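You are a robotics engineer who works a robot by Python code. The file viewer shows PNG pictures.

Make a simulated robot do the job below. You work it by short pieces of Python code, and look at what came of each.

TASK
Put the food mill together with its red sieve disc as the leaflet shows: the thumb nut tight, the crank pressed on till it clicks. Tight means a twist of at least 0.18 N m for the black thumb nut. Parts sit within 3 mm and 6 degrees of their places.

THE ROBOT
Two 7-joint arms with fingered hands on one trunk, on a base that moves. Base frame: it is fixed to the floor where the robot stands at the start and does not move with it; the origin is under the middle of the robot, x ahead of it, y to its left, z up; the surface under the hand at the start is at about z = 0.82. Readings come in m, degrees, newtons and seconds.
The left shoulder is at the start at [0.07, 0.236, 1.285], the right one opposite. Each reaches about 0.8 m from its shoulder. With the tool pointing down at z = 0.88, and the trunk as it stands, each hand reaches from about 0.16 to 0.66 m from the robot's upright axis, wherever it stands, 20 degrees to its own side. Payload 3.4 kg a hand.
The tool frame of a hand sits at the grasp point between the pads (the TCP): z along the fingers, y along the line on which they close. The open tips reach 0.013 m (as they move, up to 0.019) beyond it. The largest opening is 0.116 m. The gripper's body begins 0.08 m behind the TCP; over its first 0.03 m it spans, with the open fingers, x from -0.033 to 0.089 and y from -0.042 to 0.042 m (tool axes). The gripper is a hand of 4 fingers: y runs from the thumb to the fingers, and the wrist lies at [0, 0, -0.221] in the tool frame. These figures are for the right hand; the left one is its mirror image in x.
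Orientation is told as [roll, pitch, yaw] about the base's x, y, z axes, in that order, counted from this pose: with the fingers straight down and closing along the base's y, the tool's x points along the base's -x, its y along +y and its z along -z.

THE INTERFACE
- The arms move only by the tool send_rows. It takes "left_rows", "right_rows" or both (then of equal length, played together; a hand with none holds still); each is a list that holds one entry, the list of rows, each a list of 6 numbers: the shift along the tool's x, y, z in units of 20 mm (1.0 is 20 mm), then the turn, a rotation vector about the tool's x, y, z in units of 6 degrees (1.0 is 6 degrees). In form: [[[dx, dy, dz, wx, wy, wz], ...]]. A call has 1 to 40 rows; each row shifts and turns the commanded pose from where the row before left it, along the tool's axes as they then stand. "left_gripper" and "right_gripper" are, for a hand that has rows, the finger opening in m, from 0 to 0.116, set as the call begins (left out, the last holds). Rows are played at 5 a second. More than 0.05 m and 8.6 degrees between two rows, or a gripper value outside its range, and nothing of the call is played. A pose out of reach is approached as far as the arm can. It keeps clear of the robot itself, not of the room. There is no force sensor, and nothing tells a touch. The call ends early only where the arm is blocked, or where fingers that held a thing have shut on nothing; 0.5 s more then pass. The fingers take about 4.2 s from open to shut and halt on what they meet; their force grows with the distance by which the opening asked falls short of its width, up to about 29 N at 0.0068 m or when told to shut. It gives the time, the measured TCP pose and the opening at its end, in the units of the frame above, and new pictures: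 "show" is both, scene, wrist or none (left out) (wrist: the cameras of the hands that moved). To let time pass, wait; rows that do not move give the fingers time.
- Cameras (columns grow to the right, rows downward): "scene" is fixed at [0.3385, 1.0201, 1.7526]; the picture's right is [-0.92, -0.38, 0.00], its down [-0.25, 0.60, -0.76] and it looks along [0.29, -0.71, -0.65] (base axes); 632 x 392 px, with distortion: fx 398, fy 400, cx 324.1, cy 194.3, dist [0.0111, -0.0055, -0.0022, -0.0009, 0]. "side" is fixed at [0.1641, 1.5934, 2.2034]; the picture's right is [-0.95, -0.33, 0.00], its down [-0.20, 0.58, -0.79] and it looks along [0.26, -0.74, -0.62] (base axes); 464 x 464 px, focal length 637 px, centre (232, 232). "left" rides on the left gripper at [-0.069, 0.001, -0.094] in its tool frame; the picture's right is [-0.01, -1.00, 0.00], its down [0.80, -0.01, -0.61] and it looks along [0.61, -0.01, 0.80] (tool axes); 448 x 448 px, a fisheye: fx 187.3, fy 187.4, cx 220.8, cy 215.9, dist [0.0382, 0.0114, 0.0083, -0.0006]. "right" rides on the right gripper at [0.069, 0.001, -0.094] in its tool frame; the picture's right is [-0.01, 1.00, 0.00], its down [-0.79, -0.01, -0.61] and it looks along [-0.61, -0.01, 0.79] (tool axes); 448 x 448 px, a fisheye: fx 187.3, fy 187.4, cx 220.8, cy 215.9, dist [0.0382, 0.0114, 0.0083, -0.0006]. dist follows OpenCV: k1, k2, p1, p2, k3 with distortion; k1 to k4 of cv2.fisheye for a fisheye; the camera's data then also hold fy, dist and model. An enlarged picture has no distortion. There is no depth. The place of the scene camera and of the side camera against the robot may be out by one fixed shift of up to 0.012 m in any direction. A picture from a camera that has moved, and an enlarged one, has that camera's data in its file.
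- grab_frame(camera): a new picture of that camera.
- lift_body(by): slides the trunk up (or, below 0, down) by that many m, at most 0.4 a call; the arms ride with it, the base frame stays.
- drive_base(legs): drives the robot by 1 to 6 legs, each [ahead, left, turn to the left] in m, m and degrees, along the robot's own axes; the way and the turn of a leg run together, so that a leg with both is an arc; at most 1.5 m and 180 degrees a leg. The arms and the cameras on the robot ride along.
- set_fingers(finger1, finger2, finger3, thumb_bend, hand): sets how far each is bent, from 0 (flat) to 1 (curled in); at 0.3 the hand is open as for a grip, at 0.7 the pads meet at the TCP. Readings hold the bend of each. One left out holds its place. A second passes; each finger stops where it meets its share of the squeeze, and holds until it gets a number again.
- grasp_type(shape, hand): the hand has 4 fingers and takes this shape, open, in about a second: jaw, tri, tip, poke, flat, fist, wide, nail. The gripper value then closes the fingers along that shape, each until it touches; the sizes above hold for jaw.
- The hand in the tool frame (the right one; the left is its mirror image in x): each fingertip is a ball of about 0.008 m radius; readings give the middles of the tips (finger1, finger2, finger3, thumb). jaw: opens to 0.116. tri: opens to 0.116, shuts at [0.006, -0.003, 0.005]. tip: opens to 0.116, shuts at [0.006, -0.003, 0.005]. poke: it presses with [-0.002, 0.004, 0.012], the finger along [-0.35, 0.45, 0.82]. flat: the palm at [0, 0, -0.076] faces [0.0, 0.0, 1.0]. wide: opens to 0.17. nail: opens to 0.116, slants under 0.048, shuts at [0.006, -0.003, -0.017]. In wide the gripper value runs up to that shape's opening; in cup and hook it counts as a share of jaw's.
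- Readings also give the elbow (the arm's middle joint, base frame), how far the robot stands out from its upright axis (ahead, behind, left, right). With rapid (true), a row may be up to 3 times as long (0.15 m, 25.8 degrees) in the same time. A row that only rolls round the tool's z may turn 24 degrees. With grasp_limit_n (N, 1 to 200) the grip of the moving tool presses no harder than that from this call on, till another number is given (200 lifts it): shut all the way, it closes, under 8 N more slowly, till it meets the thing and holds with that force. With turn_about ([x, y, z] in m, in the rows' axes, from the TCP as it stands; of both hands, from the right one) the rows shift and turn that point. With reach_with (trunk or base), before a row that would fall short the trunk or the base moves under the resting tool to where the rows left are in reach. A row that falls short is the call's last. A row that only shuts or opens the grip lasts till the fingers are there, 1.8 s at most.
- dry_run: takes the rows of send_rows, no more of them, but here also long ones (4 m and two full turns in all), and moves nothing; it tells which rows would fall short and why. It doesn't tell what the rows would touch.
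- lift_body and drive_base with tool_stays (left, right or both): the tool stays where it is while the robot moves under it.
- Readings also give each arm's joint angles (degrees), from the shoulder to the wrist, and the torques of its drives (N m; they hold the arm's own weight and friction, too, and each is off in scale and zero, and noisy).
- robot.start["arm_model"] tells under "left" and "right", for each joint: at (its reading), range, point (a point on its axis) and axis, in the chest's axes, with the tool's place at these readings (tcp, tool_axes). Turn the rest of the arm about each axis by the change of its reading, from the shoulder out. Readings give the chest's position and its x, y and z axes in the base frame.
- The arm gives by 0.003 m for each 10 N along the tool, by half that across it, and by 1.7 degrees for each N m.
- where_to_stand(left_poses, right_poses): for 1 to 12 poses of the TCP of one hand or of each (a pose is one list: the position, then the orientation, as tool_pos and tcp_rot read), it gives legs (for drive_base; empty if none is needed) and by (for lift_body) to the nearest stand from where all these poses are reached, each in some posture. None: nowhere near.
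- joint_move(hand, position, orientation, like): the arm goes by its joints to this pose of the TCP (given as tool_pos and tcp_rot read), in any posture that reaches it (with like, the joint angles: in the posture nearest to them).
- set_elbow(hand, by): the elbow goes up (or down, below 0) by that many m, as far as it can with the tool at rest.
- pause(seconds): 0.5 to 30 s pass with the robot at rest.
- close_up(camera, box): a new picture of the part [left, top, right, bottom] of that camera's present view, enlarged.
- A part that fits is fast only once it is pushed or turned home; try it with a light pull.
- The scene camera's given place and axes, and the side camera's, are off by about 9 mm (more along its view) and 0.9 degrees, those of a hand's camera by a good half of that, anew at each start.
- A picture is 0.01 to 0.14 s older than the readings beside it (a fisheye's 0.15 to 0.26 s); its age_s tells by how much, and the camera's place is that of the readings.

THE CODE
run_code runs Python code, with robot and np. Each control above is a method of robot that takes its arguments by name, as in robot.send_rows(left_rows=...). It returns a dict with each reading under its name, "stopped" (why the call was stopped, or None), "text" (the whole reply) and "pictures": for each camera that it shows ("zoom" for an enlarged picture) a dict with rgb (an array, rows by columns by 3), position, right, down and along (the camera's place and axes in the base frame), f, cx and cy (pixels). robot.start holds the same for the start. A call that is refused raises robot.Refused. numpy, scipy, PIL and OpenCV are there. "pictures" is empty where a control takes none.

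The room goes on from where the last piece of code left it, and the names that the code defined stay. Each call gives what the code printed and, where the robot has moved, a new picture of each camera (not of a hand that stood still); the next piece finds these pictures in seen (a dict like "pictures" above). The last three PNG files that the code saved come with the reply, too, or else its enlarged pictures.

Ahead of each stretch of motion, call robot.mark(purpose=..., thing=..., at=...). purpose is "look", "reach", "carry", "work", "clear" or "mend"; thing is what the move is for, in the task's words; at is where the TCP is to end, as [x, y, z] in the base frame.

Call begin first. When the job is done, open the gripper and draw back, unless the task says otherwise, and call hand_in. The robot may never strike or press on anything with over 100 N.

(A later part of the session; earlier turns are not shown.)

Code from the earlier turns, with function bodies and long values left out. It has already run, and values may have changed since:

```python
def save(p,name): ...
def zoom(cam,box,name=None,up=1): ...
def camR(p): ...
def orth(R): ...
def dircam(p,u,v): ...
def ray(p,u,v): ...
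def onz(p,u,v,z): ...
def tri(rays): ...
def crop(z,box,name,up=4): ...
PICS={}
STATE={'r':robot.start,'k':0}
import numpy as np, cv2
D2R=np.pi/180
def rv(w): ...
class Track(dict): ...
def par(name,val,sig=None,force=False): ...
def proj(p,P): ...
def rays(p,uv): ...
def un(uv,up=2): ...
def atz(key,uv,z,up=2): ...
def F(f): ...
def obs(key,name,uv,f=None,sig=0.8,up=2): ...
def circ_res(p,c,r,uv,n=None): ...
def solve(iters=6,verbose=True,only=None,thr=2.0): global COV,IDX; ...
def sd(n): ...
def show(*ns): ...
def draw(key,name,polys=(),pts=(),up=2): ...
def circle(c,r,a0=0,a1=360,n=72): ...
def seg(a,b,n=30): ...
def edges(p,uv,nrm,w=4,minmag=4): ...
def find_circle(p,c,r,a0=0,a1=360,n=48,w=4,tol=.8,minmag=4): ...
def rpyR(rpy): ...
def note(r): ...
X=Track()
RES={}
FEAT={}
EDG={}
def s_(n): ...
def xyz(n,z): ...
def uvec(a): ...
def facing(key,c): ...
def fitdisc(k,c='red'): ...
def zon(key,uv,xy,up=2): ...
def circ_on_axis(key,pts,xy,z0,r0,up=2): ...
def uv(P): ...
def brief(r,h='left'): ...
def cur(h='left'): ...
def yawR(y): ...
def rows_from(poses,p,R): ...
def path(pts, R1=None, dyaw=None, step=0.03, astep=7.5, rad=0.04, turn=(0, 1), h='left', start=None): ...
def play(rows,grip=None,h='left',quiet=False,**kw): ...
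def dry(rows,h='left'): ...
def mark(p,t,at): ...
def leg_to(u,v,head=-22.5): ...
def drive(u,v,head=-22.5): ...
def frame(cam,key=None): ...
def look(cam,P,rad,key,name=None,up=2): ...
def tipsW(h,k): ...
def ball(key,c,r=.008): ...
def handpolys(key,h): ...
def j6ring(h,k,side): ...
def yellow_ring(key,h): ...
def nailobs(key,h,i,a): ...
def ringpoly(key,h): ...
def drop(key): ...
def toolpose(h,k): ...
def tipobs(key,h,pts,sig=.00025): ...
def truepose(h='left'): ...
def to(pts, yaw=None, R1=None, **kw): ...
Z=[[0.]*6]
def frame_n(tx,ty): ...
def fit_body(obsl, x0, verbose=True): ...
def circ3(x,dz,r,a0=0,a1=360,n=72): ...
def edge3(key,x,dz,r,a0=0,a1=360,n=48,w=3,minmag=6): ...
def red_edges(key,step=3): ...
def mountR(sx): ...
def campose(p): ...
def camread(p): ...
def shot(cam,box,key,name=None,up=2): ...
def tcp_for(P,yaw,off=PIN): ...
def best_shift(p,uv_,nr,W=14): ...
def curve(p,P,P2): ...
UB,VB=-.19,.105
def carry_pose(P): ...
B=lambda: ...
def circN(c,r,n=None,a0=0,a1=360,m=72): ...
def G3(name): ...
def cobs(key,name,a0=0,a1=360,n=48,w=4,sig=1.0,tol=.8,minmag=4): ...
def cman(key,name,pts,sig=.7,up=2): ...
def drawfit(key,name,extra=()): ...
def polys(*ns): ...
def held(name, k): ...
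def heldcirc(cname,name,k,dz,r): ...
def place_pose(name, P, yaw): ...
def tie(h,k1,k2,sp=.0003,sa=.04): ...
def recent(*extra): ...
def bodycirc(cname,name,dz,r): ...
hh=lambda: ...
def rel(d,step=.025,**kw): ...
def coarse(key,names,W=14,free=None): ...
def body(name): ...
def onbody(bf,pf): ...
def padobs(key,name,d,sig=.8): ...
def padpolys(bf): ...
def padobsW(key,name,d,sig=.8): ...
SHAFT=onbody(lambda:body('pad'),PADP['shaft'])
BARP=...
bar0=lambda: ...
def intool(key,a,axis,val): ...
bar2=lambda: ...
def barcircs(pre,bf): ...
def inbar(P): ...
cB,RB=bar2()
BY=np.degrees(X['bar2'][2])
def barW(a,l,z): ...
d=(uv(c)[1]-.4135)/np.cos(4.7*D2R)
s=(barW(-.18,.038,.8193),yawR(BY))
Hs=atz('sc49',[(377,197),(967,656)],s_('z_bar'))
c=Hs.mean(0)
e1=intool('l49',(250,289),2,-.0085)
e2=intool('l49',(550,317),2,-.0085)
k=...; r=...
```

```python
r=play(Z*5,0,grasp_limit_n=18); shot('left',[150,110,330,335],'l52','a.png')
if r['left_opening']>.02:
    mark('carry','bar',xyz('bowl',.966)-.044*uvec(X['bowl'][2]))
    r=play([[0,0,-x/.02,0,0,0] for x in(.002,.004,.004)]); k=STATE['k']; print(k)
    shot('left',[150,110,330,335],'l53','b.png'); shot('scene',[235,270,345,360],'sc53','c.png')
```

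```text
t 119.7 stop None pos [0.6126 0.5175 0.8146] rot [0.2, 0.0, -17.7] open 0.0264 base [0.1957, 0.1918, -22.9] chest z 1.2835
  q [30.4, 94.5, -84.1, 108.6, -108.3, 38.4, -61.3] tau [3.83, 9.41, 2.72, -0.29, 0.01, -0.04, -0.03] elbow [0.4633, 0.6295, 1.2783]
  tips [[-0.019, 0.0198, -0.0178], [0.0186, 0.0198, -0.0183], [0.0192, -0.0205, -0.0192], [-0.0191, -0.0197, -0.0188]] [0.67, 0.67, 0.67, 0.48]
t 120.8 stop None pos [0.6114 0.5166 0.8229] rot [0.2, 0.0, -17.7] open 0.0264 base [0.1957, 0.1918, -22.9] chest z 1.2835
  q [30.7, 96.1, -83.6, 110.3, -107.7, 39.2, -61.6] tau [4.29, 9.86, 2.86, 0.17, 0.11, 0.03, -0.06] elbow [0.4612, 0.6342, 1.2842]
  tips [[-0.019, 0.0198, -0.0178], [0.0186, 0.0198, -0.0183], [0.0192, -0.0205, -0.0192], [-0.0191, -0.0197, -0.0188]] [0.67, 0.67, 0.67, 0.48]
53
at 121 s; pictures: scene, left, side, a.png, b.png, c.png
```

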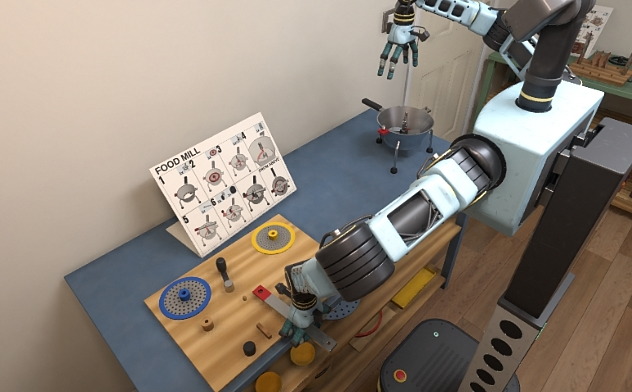

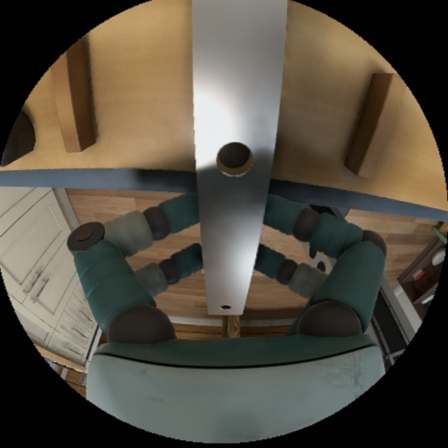

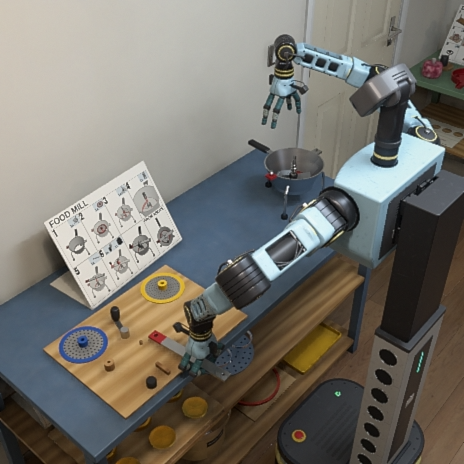

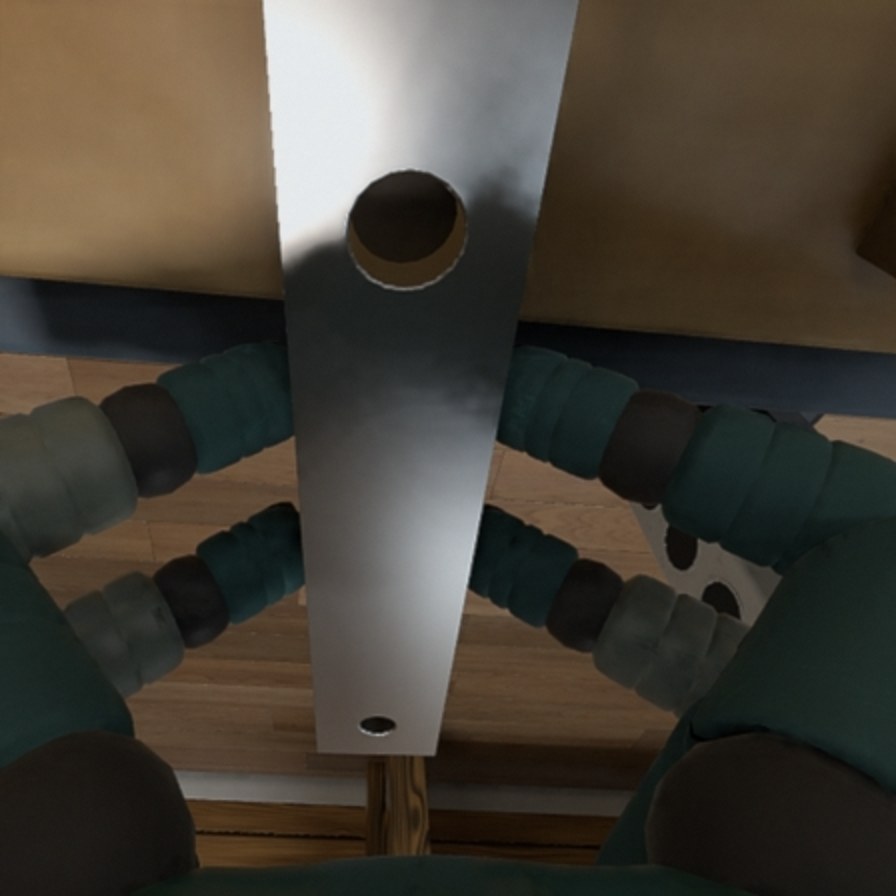

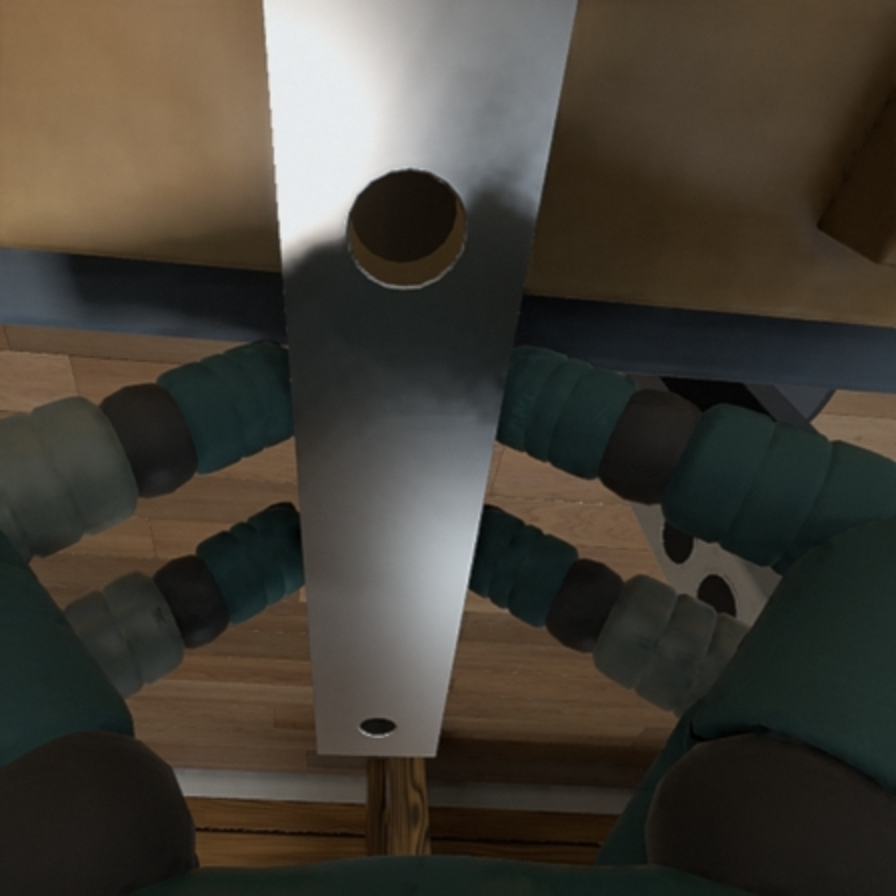

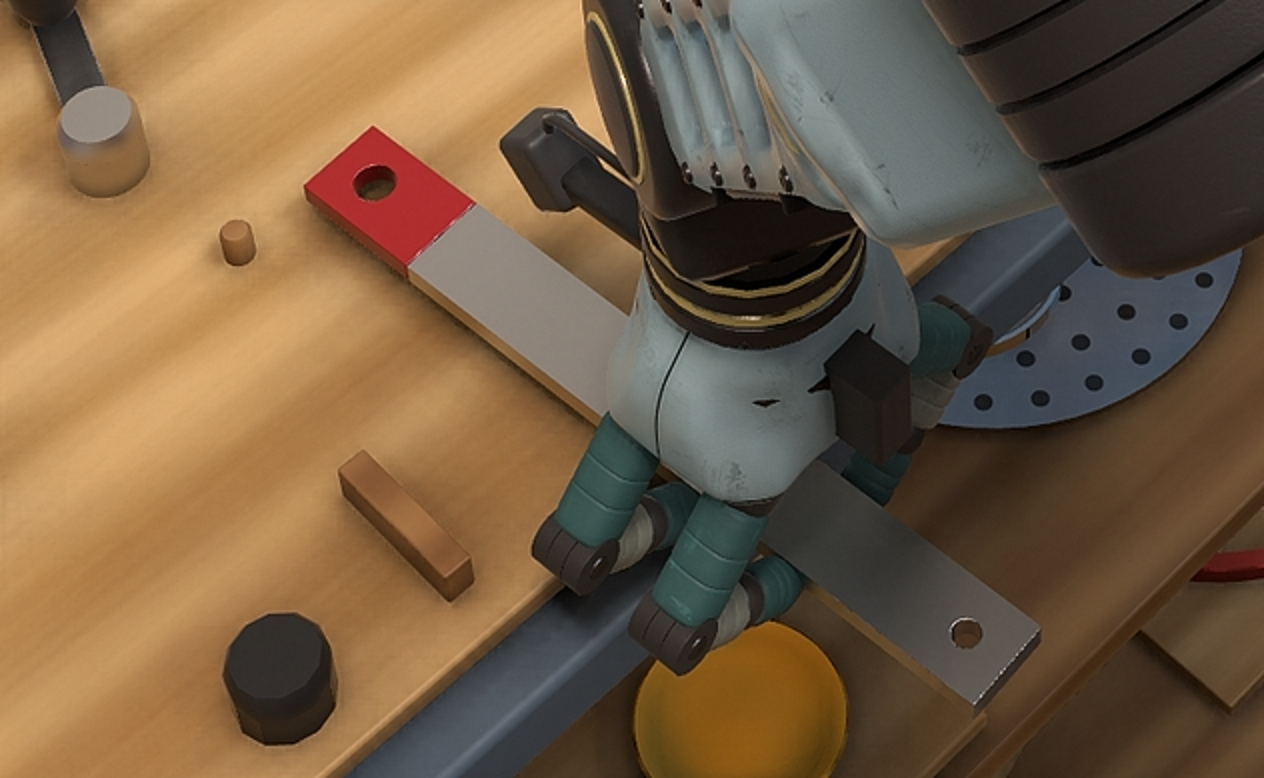

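```python
YB=np.degrees(X['bowl'][2]); UB=-.205
goal=xyz('bowl',1.02)-.044*uvec(X['bowl'][2]); t,R=truepose(); c=carry_pose(goal)
rows=to([t+[0,0,.11],c],YB,rad=.07,step=.03,turn=(.15,1)); dry(rows); r=play(rows)
shot('left',[150,110,330,335],'l54','a.png')
if r['left_opening']>.02 and not r['stopped']:
    r=drive(UB+.006,VB); k=STATE['k']; print(k)
    shot('left',[150,110,330,335],'l55','a.png'); look('scene',xyz('bowl',1.01),.11,'sc55','b.png'); shot('right',[305,100,415,215],'r55','c.png'); print(PICS['r55']['f'])
```

```text
24 rows: every row is in reach
left fingertips at the last pose, as now bent (base frame): [[0.725, 0.063, 1.041], [0.707, 0.03, 1.041], [0.742, 0.01, 1.042], [0.76, 0.044, 1.042]]
t 126.8 stop None pos [0.7337 0.0375 1.0236] rot [-0.1, 0.4, 61.4] open 0.0263 base [0.1957, 0.1918, -22.9] chest z 1.2848
  q [69.8, 13.9, -64.1, 68.1, -116.3, 100.3, 41.5] tau [16.06, -0.68, 3.66, 2.48, 0.02, 0.06, -0.05] elbow [0.6051, 0.3167, 1.2007]
  tips [[-0.019, 0.0198, -0.0178], [0.0196, 0.0205, -0.0191], [0.0192, -0.0205, -0.0192], [-0.0185, -0.0202, -0.0179]] [0.67, 0.67, 0.66, 0.48]
leg [ 0.0007 -0.4511  0.    ] uv [-0.1921  0.1   ]
t 130.2 stop None pos [ 0.5619 -0.3704  1.0228] rot [-0.1, 0.3, 61.4] open 0.0263 base [0.0188, -0.2157, -23.0] chest z 1.2858
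  q [69.8, 13.9, -64.1, 68.1, -116.3, 100.3, 41.5] tau [16.15, -0.62, 3.58, 2.27, -0.01, 0.06, 0.0] elbow [0.4283, -0.0921, 1.2027]
  tips [[-0.019, 0.0198, -0.0178], [0.0196, 0.0205, -0.0191], [0.0192, -0.0205, -0.0192], [-0.0185, -0.0202, -0.0179]] [0.67, 0.67, 0.66, 0.48]
55
348.5
at 130 s; pictures: scene, right, left, side, a.png, b.png, c.png
```

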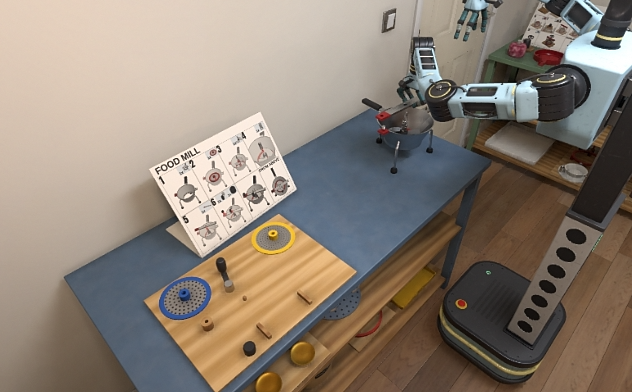

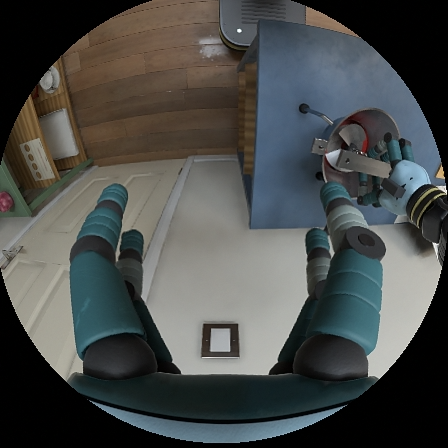

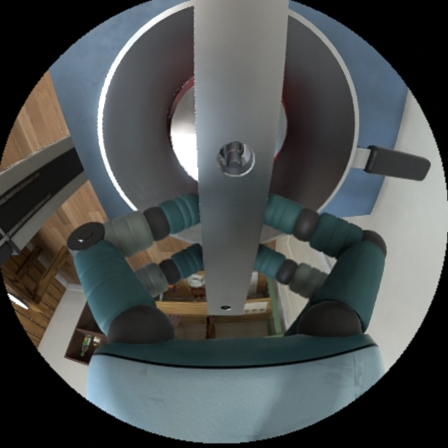

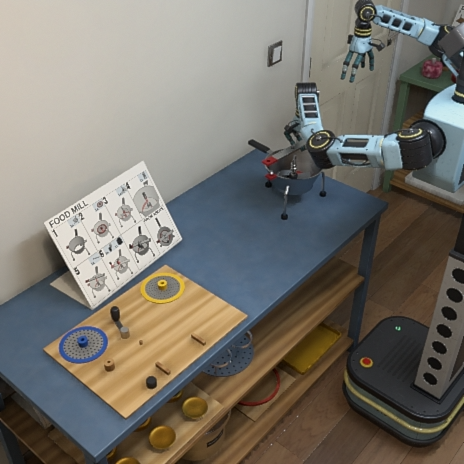

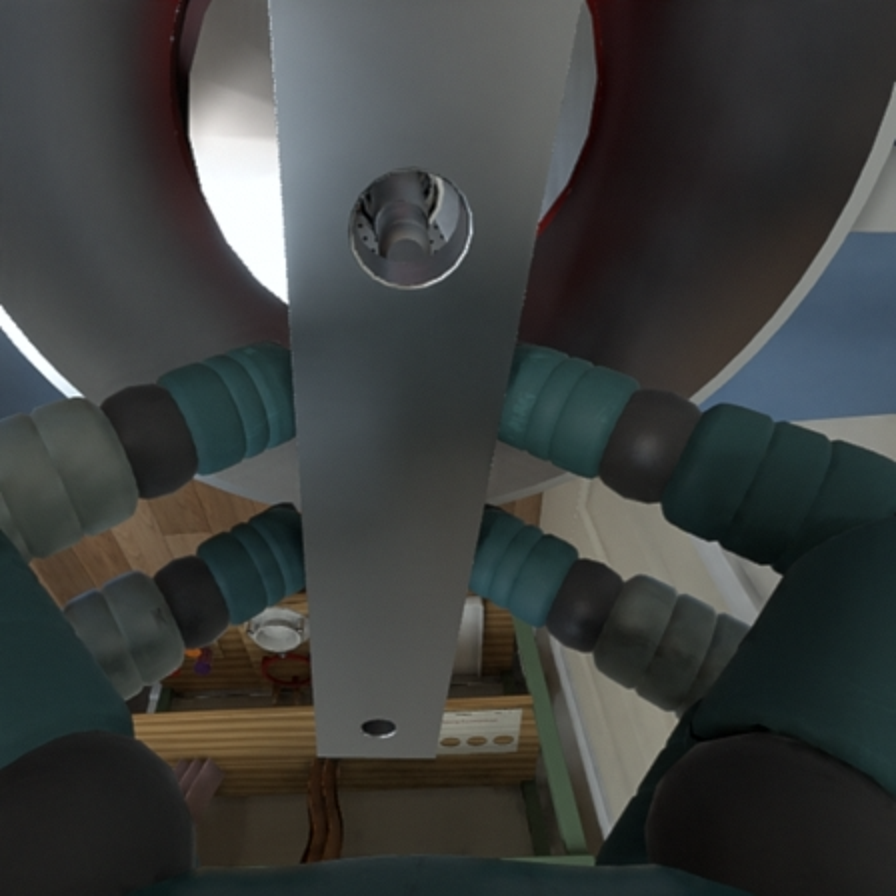

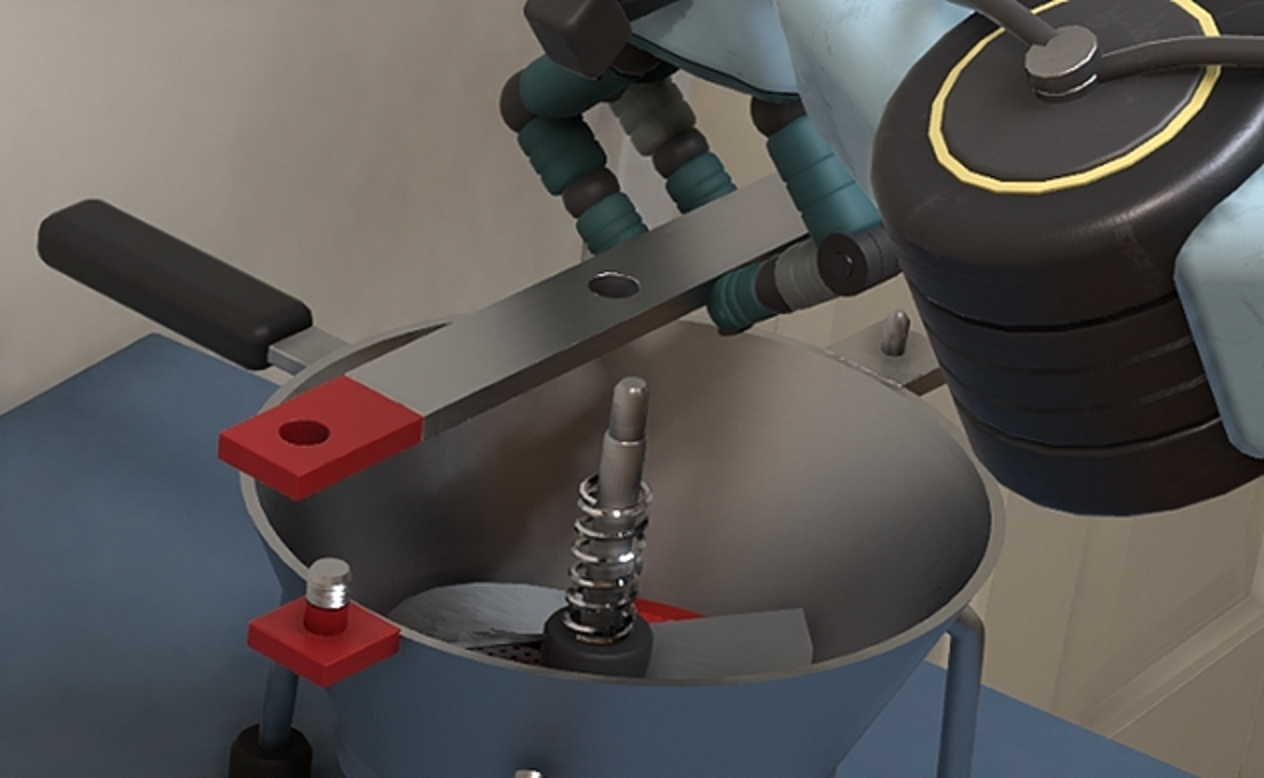

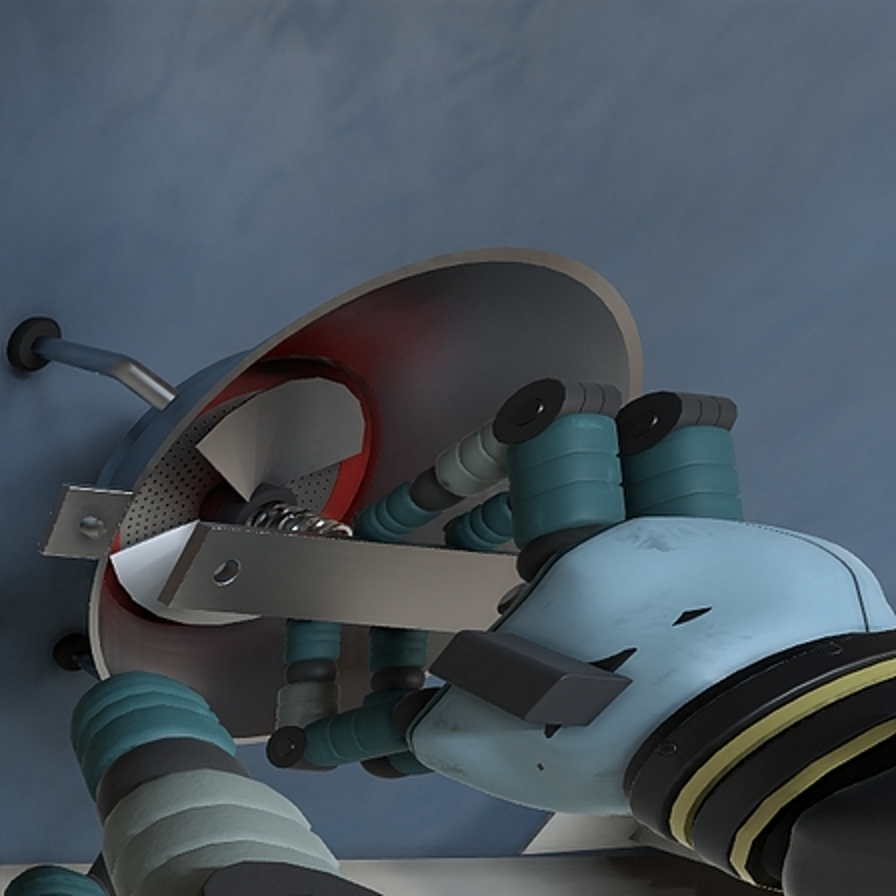

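```python
par('hb',[-.0445,0,-.0235,0,0,0],[.003]*3+[.05]*3)
def barobs(key,name,d,sig=.8):
    k=PICS[key]['k']
    for n,a in d.items(): obs(key,'hb'+n,a,onbody(lambda:held(name,k),BARP[n]),sig)
def lobs(key,name,fa,fb,n=12,w=3,sig=1.):
    p=PICS[key]; P=seg(fa(),fb(),n); e=edges(p,*curve(p,P,P+(fb()-fa())*1e-3),w,5)
    def f():
        a,b=proj(p,np.array([fa(),fb()])); d=(b-a)/np.linalg.norm(b-a); return ((e-a)@[d[1],-d[0]])/sig
    if len(e)>3:
        r=f(); s=np.arange(len(r)); e=e[np.abs(r-np.median(r))<2]; RES[(key,name)]=f; EDG[(key,name)]=e
    return len(e)
def bar_edges(key,name,x0=-.01,x1=.025):
    k=PICS[key]['k']; bf=lambda:held(name,k)
    return [lobs(key,'edge%d'%s,onbody(bf,lambda s=s:np.array([x0,s*X['bdim'][0],0])),onbody(bf,lambda s=s:np.array([x1,s*X['bdim'][0],0]))) for s in(1,-1)]
barobs('l55','hb',dict(h2=(411,229),h3=(379,728),ce1=(317,757),ce2=(436,758))); barobs('sc55','hb',dict(h1=(304,431),h2=(614,283),cr1=(298,475),cr2=(219,433),rb1=(422,417),rb2=(345,376))); barobs('r55','hb',dict(h3=(227,572),ce1=(213,529),ce2=(170,607)))
padobsW('l55','pad',dict(shaft=(405,253)),1.5); padobsW('r55','pad',dict(t2=(196,445),t1=(111,556),t3=(360,453)))
solve(4,False,only=recent('hb'))
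shot('left',[95,40,200,220],'l55a'); shot('left',[275,40,370,220],'l55b'); print(PICS['l55a']['f'],PICS['l55b']['f'])
print([cobs(k,n,w=1.6,n=72) for k in('l55','l55a','l55b','r55') for n in('rimo','rimi')],bar_edges('l55','hb'))
solve(4,only=recent('hb'))
def bar_report(name,k):
    bf=lambda:held(name,k); c,R=bf(); print(X[name],'n',R[:,2],'yaw err',np.degrees(np.arctan2(R[1,0],R[0,0])-X['bowl'][2]))
    for n,P in(('h1',FEAT['stud']()),('h2',SHAFT()),('h3',FEAT['pin']())): print(n,((onbody(bf,BARP[n])()-.0077*R[:,2]-P)*1000).round(2))
def barpolys(bf):
    c,R=bf(); l,w=X['bdim'][1],X['bdim'][0]; Q=[c+R@[a,b,0] for a,b in((l,w),(l,-w),(-l,-w),(-l,w),(l,w))]
    return [seg(Q[i],Q[i+1],40 if i%2 else 6) for i in range(4)]+[circN(onbody(bf,BARP['h%d'%i])(),s_('r_bh%d'%i),R[:,2],m=20) for i in(1,2,3)]
bar_report('hb',55)
for kk,f in(('sc55','a.png'),('l55a','b.png'),('l55','c.png')): drawfit(kk,f,barpolys(lambda:held('hb',55))+polys('stud','pin')+[SHAFT()[None]])
```

```text
291.7 206.3
[12, 13, 1, 0, 14, 17, 45, 42] [10, 10]
chi2 657.4 n 4539 big: [(('sc45', 'ce1'), 2.1)]
[-0.0476 -0.0005 -0.0254  0.0064  0.0142  0.0038] n [0.004  0.023  0.9997] yaw err -0.24669315504559028
h1 [ 7.   17.21 41.24]
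h2 [ 6.36 18.84 30.56]
h3 [ 6.12 17.76 51.39]
at 130 s; pictures: a.png, b.png, c.png
```

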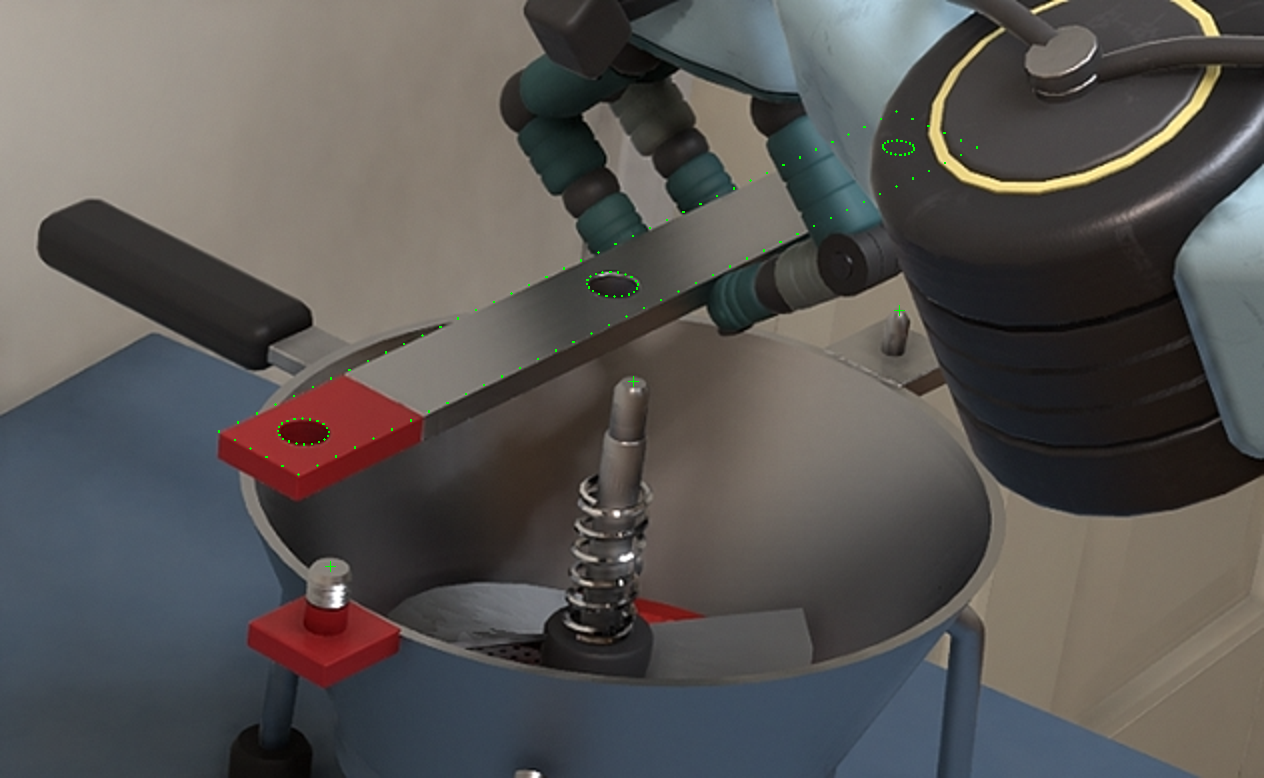

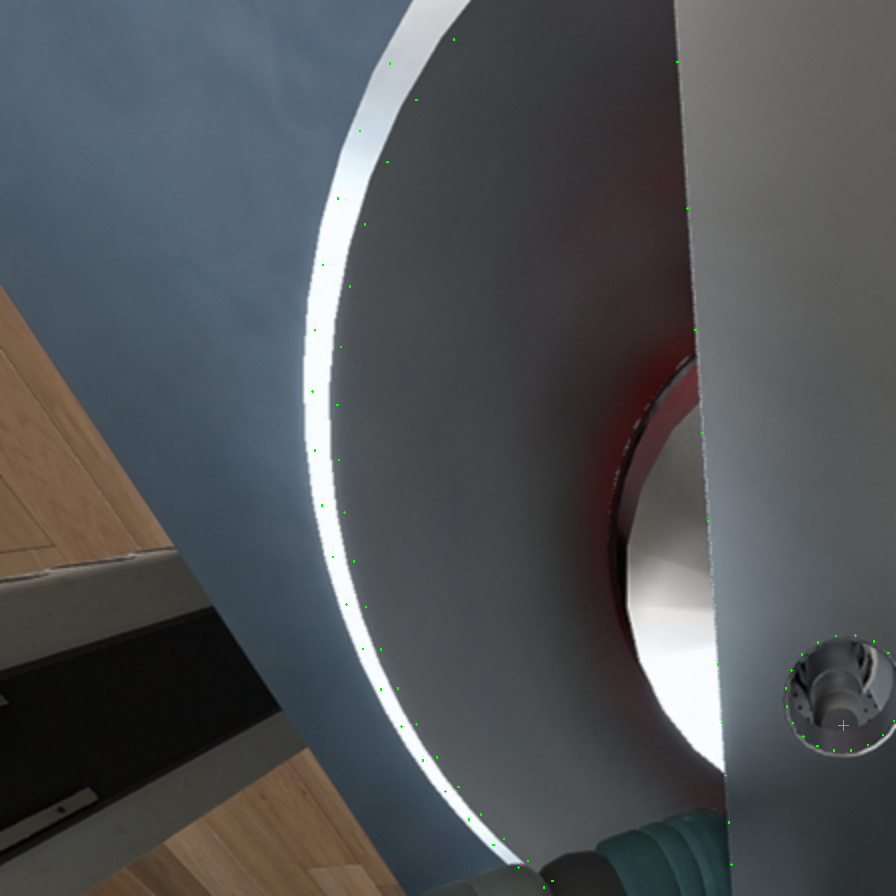

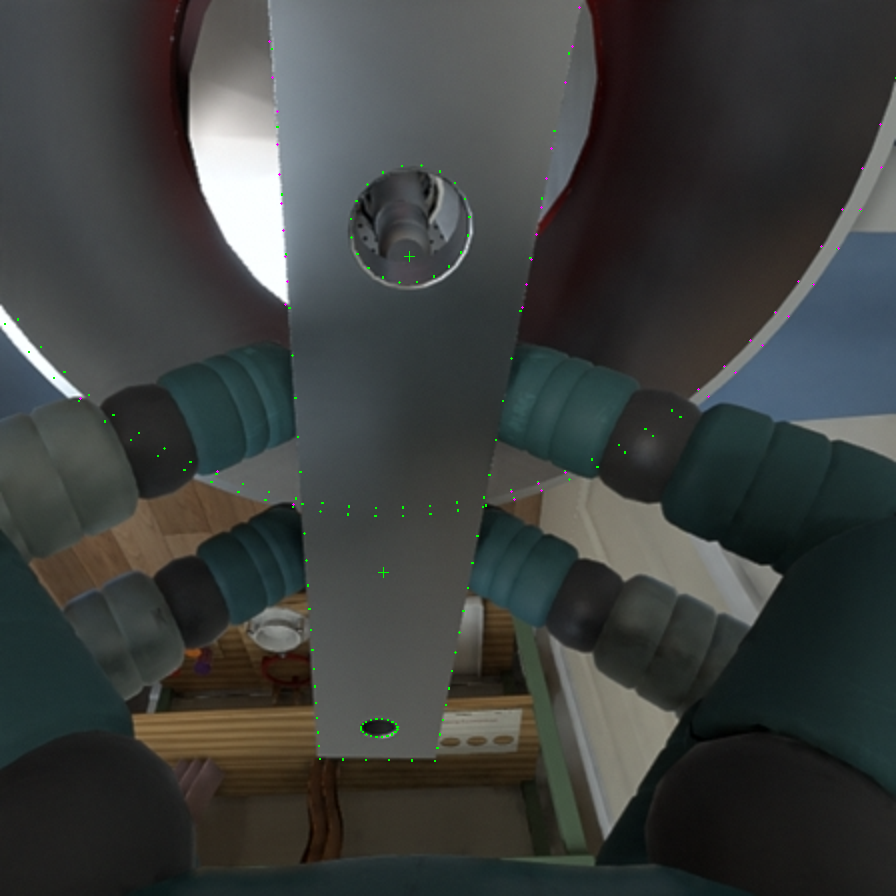

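```python
for kk in('l55','l55a','l55b'):
    for n in('rimo','rimi'): RES.pop((kk,n),None)
cman('l55a','rimo',[(304,390),(412,1),(390,730),(340,155)],1.); cman('l55a','rimi',[(329,390),(470,1),(403,715)],1.)
cman('l55','rimo',[(700,410),(850,222)],1.); cman('l55','rimi',[(695,397),(893,85)],1.)
solve(5,False,only=recent('hb'))
print([cobs(k,n,w=1.8,n=72) for k in('l55','l55a','l55b') for n in('rimo','rimi')],bar_edges('l55','hb'))
solve(4,only=recent('hb')); bar_report('hb',55); show('n_left_55','n_right_55')
print({k:f().round(1) for k,f in RES.items() if k[0] in('sc55','l55','r55') and len(f())==2})
for kk,f in(('l55a','b.png'),('l55b','c.png')): drawfit(kk,f,barpolys(lambda:held('hb',55))+polys('stud','pin')+[SHAFT()[None]])
```

```text
[17, 15, 17, 18, 20, 21] [10, 8]
chi2 663.2 n 4589 big: [(('sc45', 'ce1'), 2.1), (('r55', 'hbce1'), 2.5)]
[-0.0477 -0.0004 -0.0257  0.0042  0.0123  0.0035] n [0.0026 0.0208 0.9998] yaw err -0.22365923402241614
h1 [ 7.32 16.88 40.89]
h2 [ 6.72 18.48 29.89]
h3 [ 6.51 17.37 50.41]
n_left_55 [ 0.0005 -0.0006  0.0004 -0.0025 -0.0006  0.0007] +- [0.0001 0.0001 0.0001 0.001  0.0009 0.0011]
n_right_55 [ 0.0007  0.0004 -0.0007  0.003  -0.0008  0.0004] +- [0.0004 0.0003 0.0005 0.001  0.001  0.0011]
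{('l55', 'hbh2'): array([-0.8, -0.7]), ('l55', 'hbh3'): array([0.2, 0.3]), ('l55', 'hbce1'): array([1.7, 1.5]), ('l55', 'hbce2'): array([-0.6,  1.8]), ('sc55', 'hbh1'): array([-1. ,  0.5]), ('sc55', 'hbh2'): array([-1.8,  1.6]), ('sc55', 'hbcr1'): array([-0.3, -0.1]), ('sc55', 'hbcr2'): array([-0.4, -0.9]), ('sc55', 'hbrb1'): array([-0.2, -1. ]), ('sc55', 'hbrb2'): array([-1.8, -1.6]), ('r55', 'hbh3'): array([0.8, 0.1]), ('r55', 'hbce1'): array([-3.4, -0.9]), ('r55', 'hbce2'): array([-2.6, -0.1]), ('l55', 'wshaft'): array([0.5, 1.5]), ('r55', 'wt2'): array([ 0.4, -0.2]), ('r55', 'wt1'): array([-0.8, -0.4]), ('r55', 'wt3'): array([ 0.6, -0.9])}
at 130 s; pictures: b.png, c.png
```

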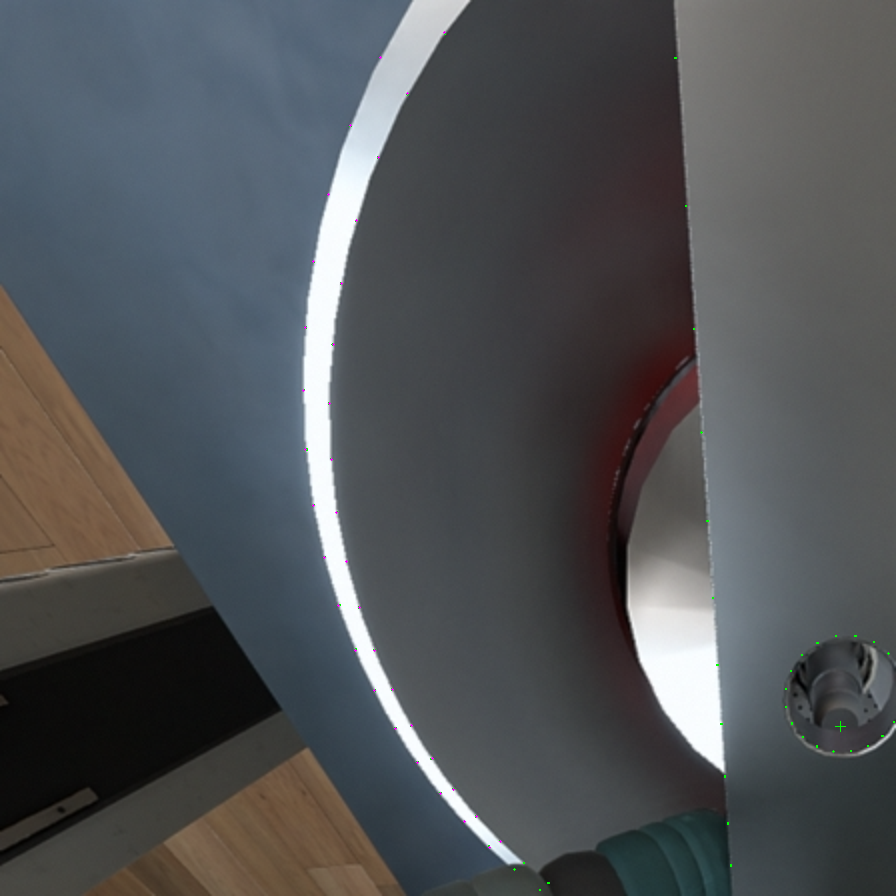

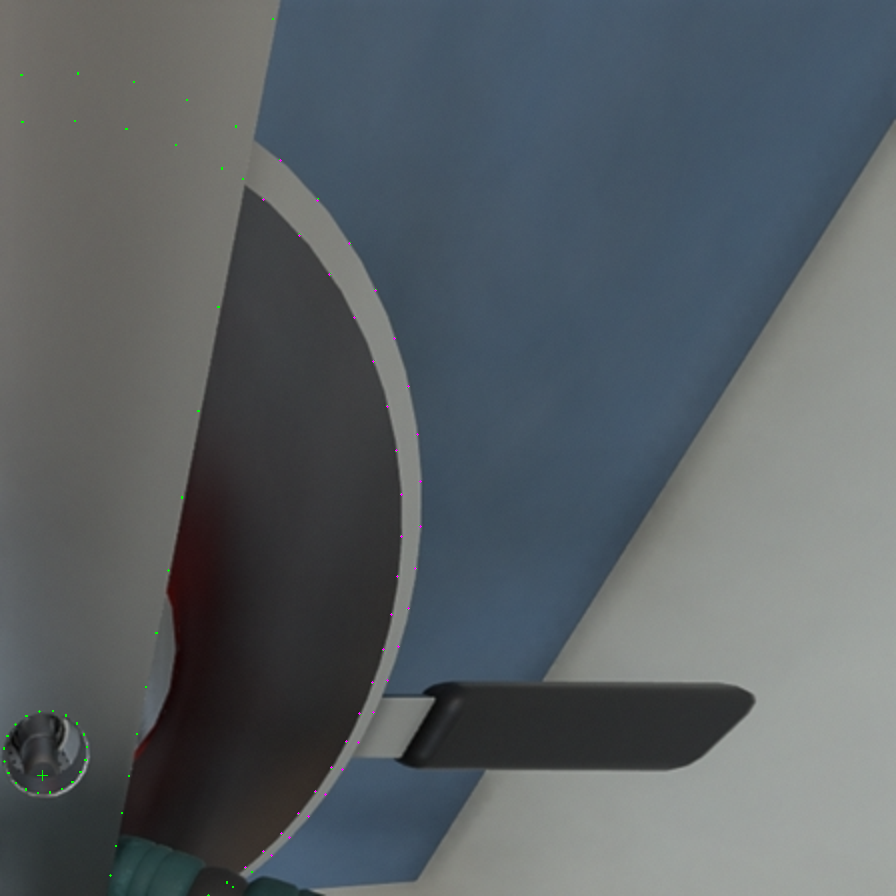

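```python
par('b_l2',.135,.003)
BARP['ce1']=lambda:np.array([-s_('b_l2'),X['bdim'][0],0]); BARP['ce2']=lambda:np.array([-s_('b_l2'),-X['bdim'][0],0])
drop('sc45'); drop('l45')
barobs('l55','hb',dict(ce1=(317,757),ce2=(436,758))); barobs('r55','hb',dict(ce1=(213,529),ce2=(170,607)))
obs('l4_bar2','ce1',(528,230),onbody(bar0,BARP['ce1'])); obs('l4_bar2','ce2',(369,412),onbody(bar0,BARP['ce2']))
solve(3); show('b_l2','bdim','L','cam_left','bowl'); bar_report('hb',55); YB=np.degrees(X['bowl'][2]); print(SHAFT()[:2]-X['bowl'][:2])
ctr=lambda z:np.r_[X['bowl'][:2]*.7+SHAFT()[:2]*.3,z+.0077]
p,R=place_pose('hb',ctr(1.014),YB)
r=play(to([p+[0,0,.012],p],R1=R,step=.008,rad=.01,turn=(0,.7))); k=STATE['k']; print(k)
def bar_pics():
    k=STATE['k']; shot('left',[200,130,275,215],'lz%d'%k); shot('left',[130,110,340,335],'l%d'%k); look('scene',(FEAT['stud']()+SHAFT())/2,.045,'sc%d'%k); shot('right',[305,125,365,180],'rz%d'%k); shot('right',[300,100,400,205],'r%d'%k); tie('right',k-1,k)
    print([cobs('r%d'%k,n,w=1.8) for n in('rimo','rimi')]); solve(3,False,only=recent())
    for kk,f in(('sc%d'%k,'a.png'),('rz%d'%k,'b.png'),('lz%d'%k,'c.png')): draw(kk,f,barpolys(lambda:held('hb',k))+polys('stud','pin')+[SHAFT()[None]])
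bar_pics()
```

```text
chi2 557.0 n 4573 big: []
b_l2 [0.1346] +- [0.0002]
bdim [0.0148 0.1368 0.0902] +- [0.0001 0.0002 0.0002]
L [0.1201] +- [0.0001]
cam_left [-0.0042 -0.003  -0.0016 -0.0037 -0.0041 -0.0008] +- [0.0001 0.0002 0.0004 0.0006 0.0008 0.0008]
bowl [ 0.5786 -0.3464  1.073 ] +- [0.0005 0.0006 0.0014]
[-0.0473 -0.0005 -0.0253 -0.0032  0.0165  0.0049] n [0.0114 0.0187 0.9998] yaw err -0.3092772167289599
h1 [ 7.35 16.26 40.29]
h2 [ 6.57 17.88 29.68]
h3 [ 6.24 16.93 50.44]
[ 0.0002 -0.0013]
t 131.8 stop None pos [ 0.5572 -0.3888  0.9956] rot [-0.2, -0.8, 61.5] open 0.0263 base [0.0189, -0.2157, -23.0] chest z 1.2847
  q [68.8, 9.9, -66.6, 63.5, -118.4, 97.2, 41.8] tau [15.52, -1.76, 3.25, 2.39, -0.07, 0.0, 0.01] elbow [0.4253, -0.112, 1.1962]
  tips [[-0.019, 0.0198, -0.0178], [0.0196, 0.0205, -0.0191], [0.0192, -0.0205, -0.0192], [-0.0185, -0.0202, -0.0179]] [0.67, 0.67, 0.66, 0.48]
56
[29, 26]
at 132 s; pictures: scene, left, side, a.png, b.png, c.png
```

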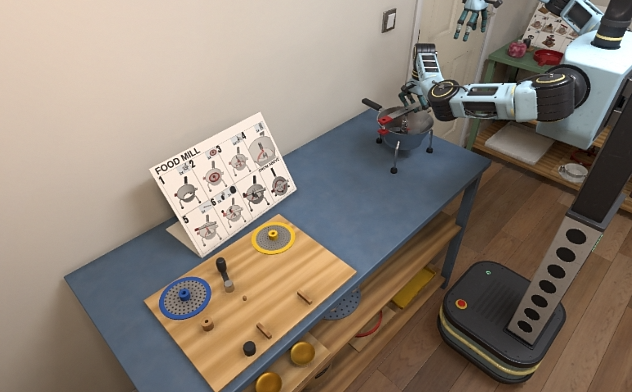

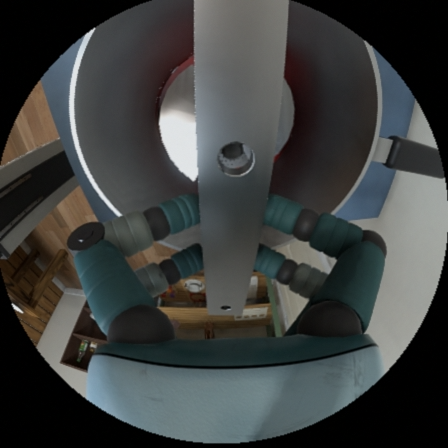

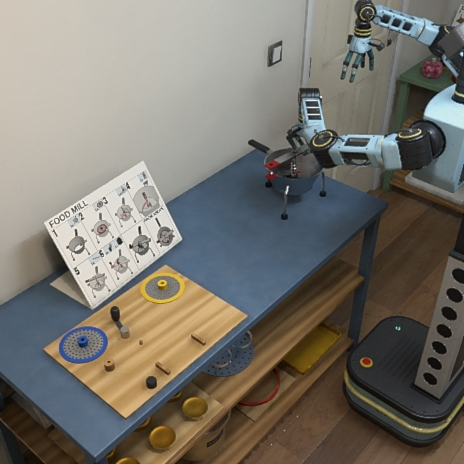

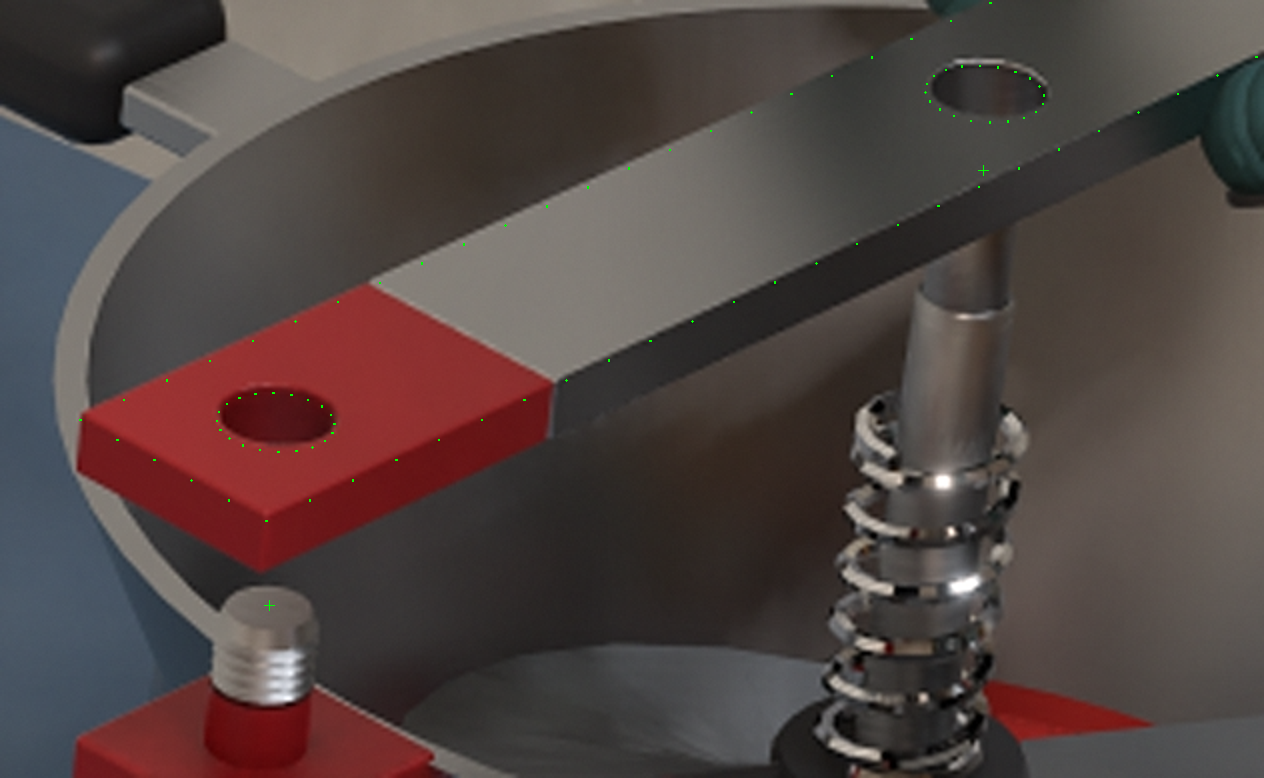

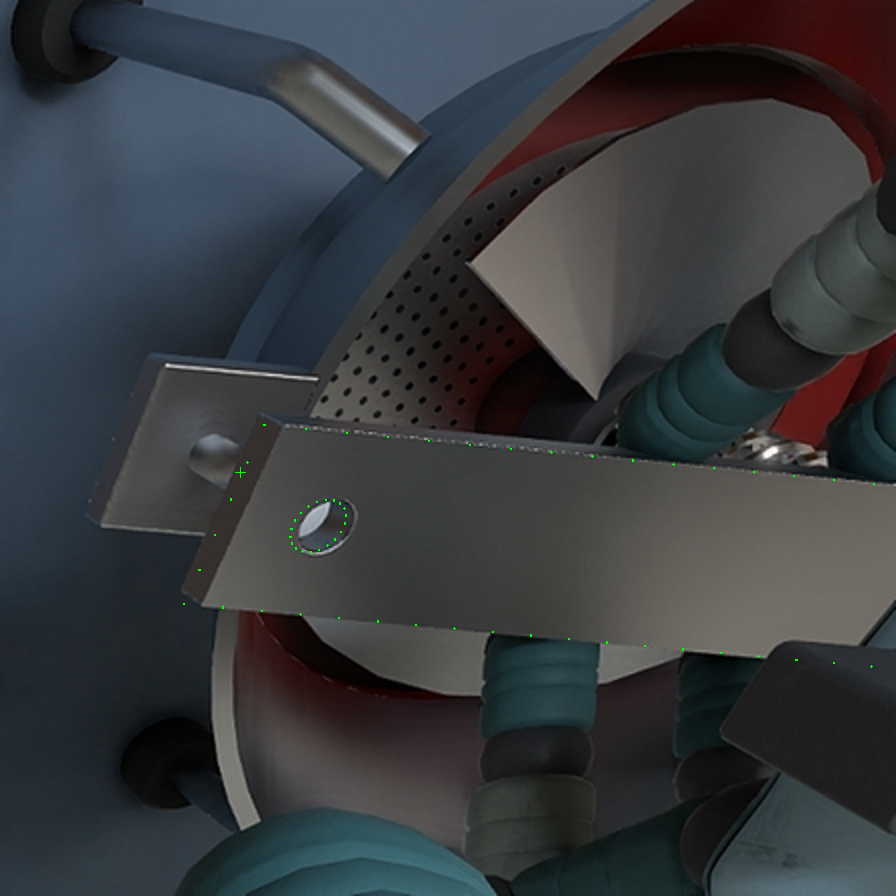

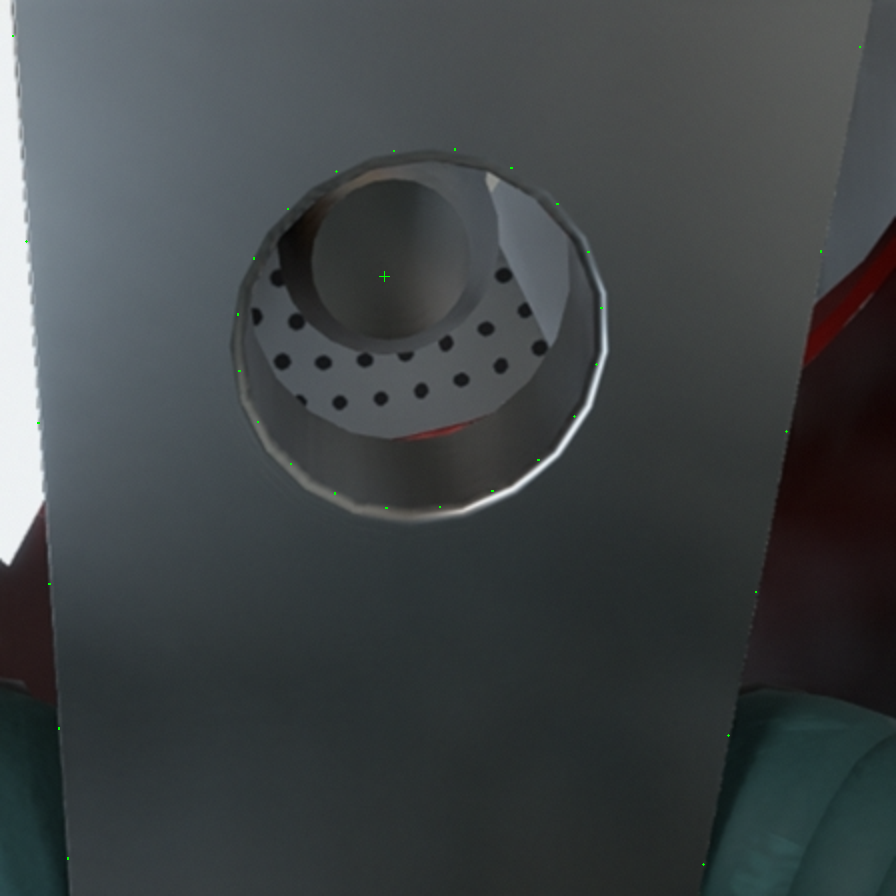

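```python
barobs('sc56','hb',dict(h1=(278,413),h2=(990,88),cr1=(267,514),cr2=(82,414),rb1=(554,381),rb2=(369,282)),1.); barobs('rz56','hb',dict(h3=(326,526),ce1=(286,425),ce2=(202,605)),1.); barobs('lz56','hb',dict(h2=(419,338)),2)
padobsW('lz56','pad',dict(shaft=(392,260)),2); padobsW('rz56','pad',dict(t2=(468,263)),1.5)
solve(4,False,only=recent('hb')); print([cobs('l56',n,w=1.8,n=72) for n in('rimo','rimi')]); solve(4,only=recent('hb','n_left_55','n_right_55')); bar_report('hb',56)
print({k:f().round(1) for k,f in RES.items() if k[0] in('sc56','lz56','rz56') and len(f())==2})
p,R=place_pose('hb',ctr(1.0005),YB)
r=play(to([p+[0,0,.011],p],R1=R,step=.004,rad=.002,turn=(0,.4))); k=STATE['k']; print(k)
bar_pics()
```

```text
[8, 8]
chi2 587.7 n 4686 big: []
[-0.0474 -0.0005 -0.0252 -0.0036  0.0181  0.0059] n [0.0014 0.0058 1.    ] yaw err -0.33520248833271143
h1 [ 1.52 -1.21 16.3 ]
h2 [0.68 0.41 3.76]
h3 [ 0.29 -0.53 22.59]
{('sc56', 'hbh1'): array([-0. ,  1.1]), ('sc56', 'hbh2'): array([-0.5, -1.6]), ('sc56', 'hbcr1'): array([ 0.6, -0. ]), ('sc56', 'hbcr2'): array([ 0.2, -0.6]), ('sc56', 'hbrb1'): array([ 0.1, -0.7]), ('sc56', 'hbrb2'): array([-0.6, -0.2]), ('rz56', 'hbh3'): array([-0.5, -0.1]), ('rz56', 'hbce1'): array([-0.8,  0. ]), ('rz56', 'hbce2'): array([0.1, 0.1]), ('lz56', 'hbh2'): array([-0.1, -0.2]), ('lz56', 'wshaft'): array([-0.3,  0.6]), ('rz56', 'wt2'): array([ 0.9, -0.5])}
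t 133.1 stop None pos [ 0.5562 -0.3862  0.9806] rot [0.0, -1.3, 61.8] open 0.0263 base [0.0189, -0.2157, -23.0] chest z 1.2847
  q [67.8, 9.4, -67.6, 62.3, -119.2, 95.9, 42.0] tau [15.59, -1.77, 3.32, 2.71, -0.08, 0.01, 0.0] elbow [0.4235, -0.1133, 1.1903]
  tips [[-0.019, 0.0198, -0.0178], [0.0196, 0.0205, -0.0191], [0.0192, -0.0205, -0.0192], [-0.0185, -0.0202, -0.0179]] [0.67, 0.67, 0.66, 0.48]
57
[31, 28]
at 133 s; pictures: scene, left, side, a.png, b.png, c.png
```

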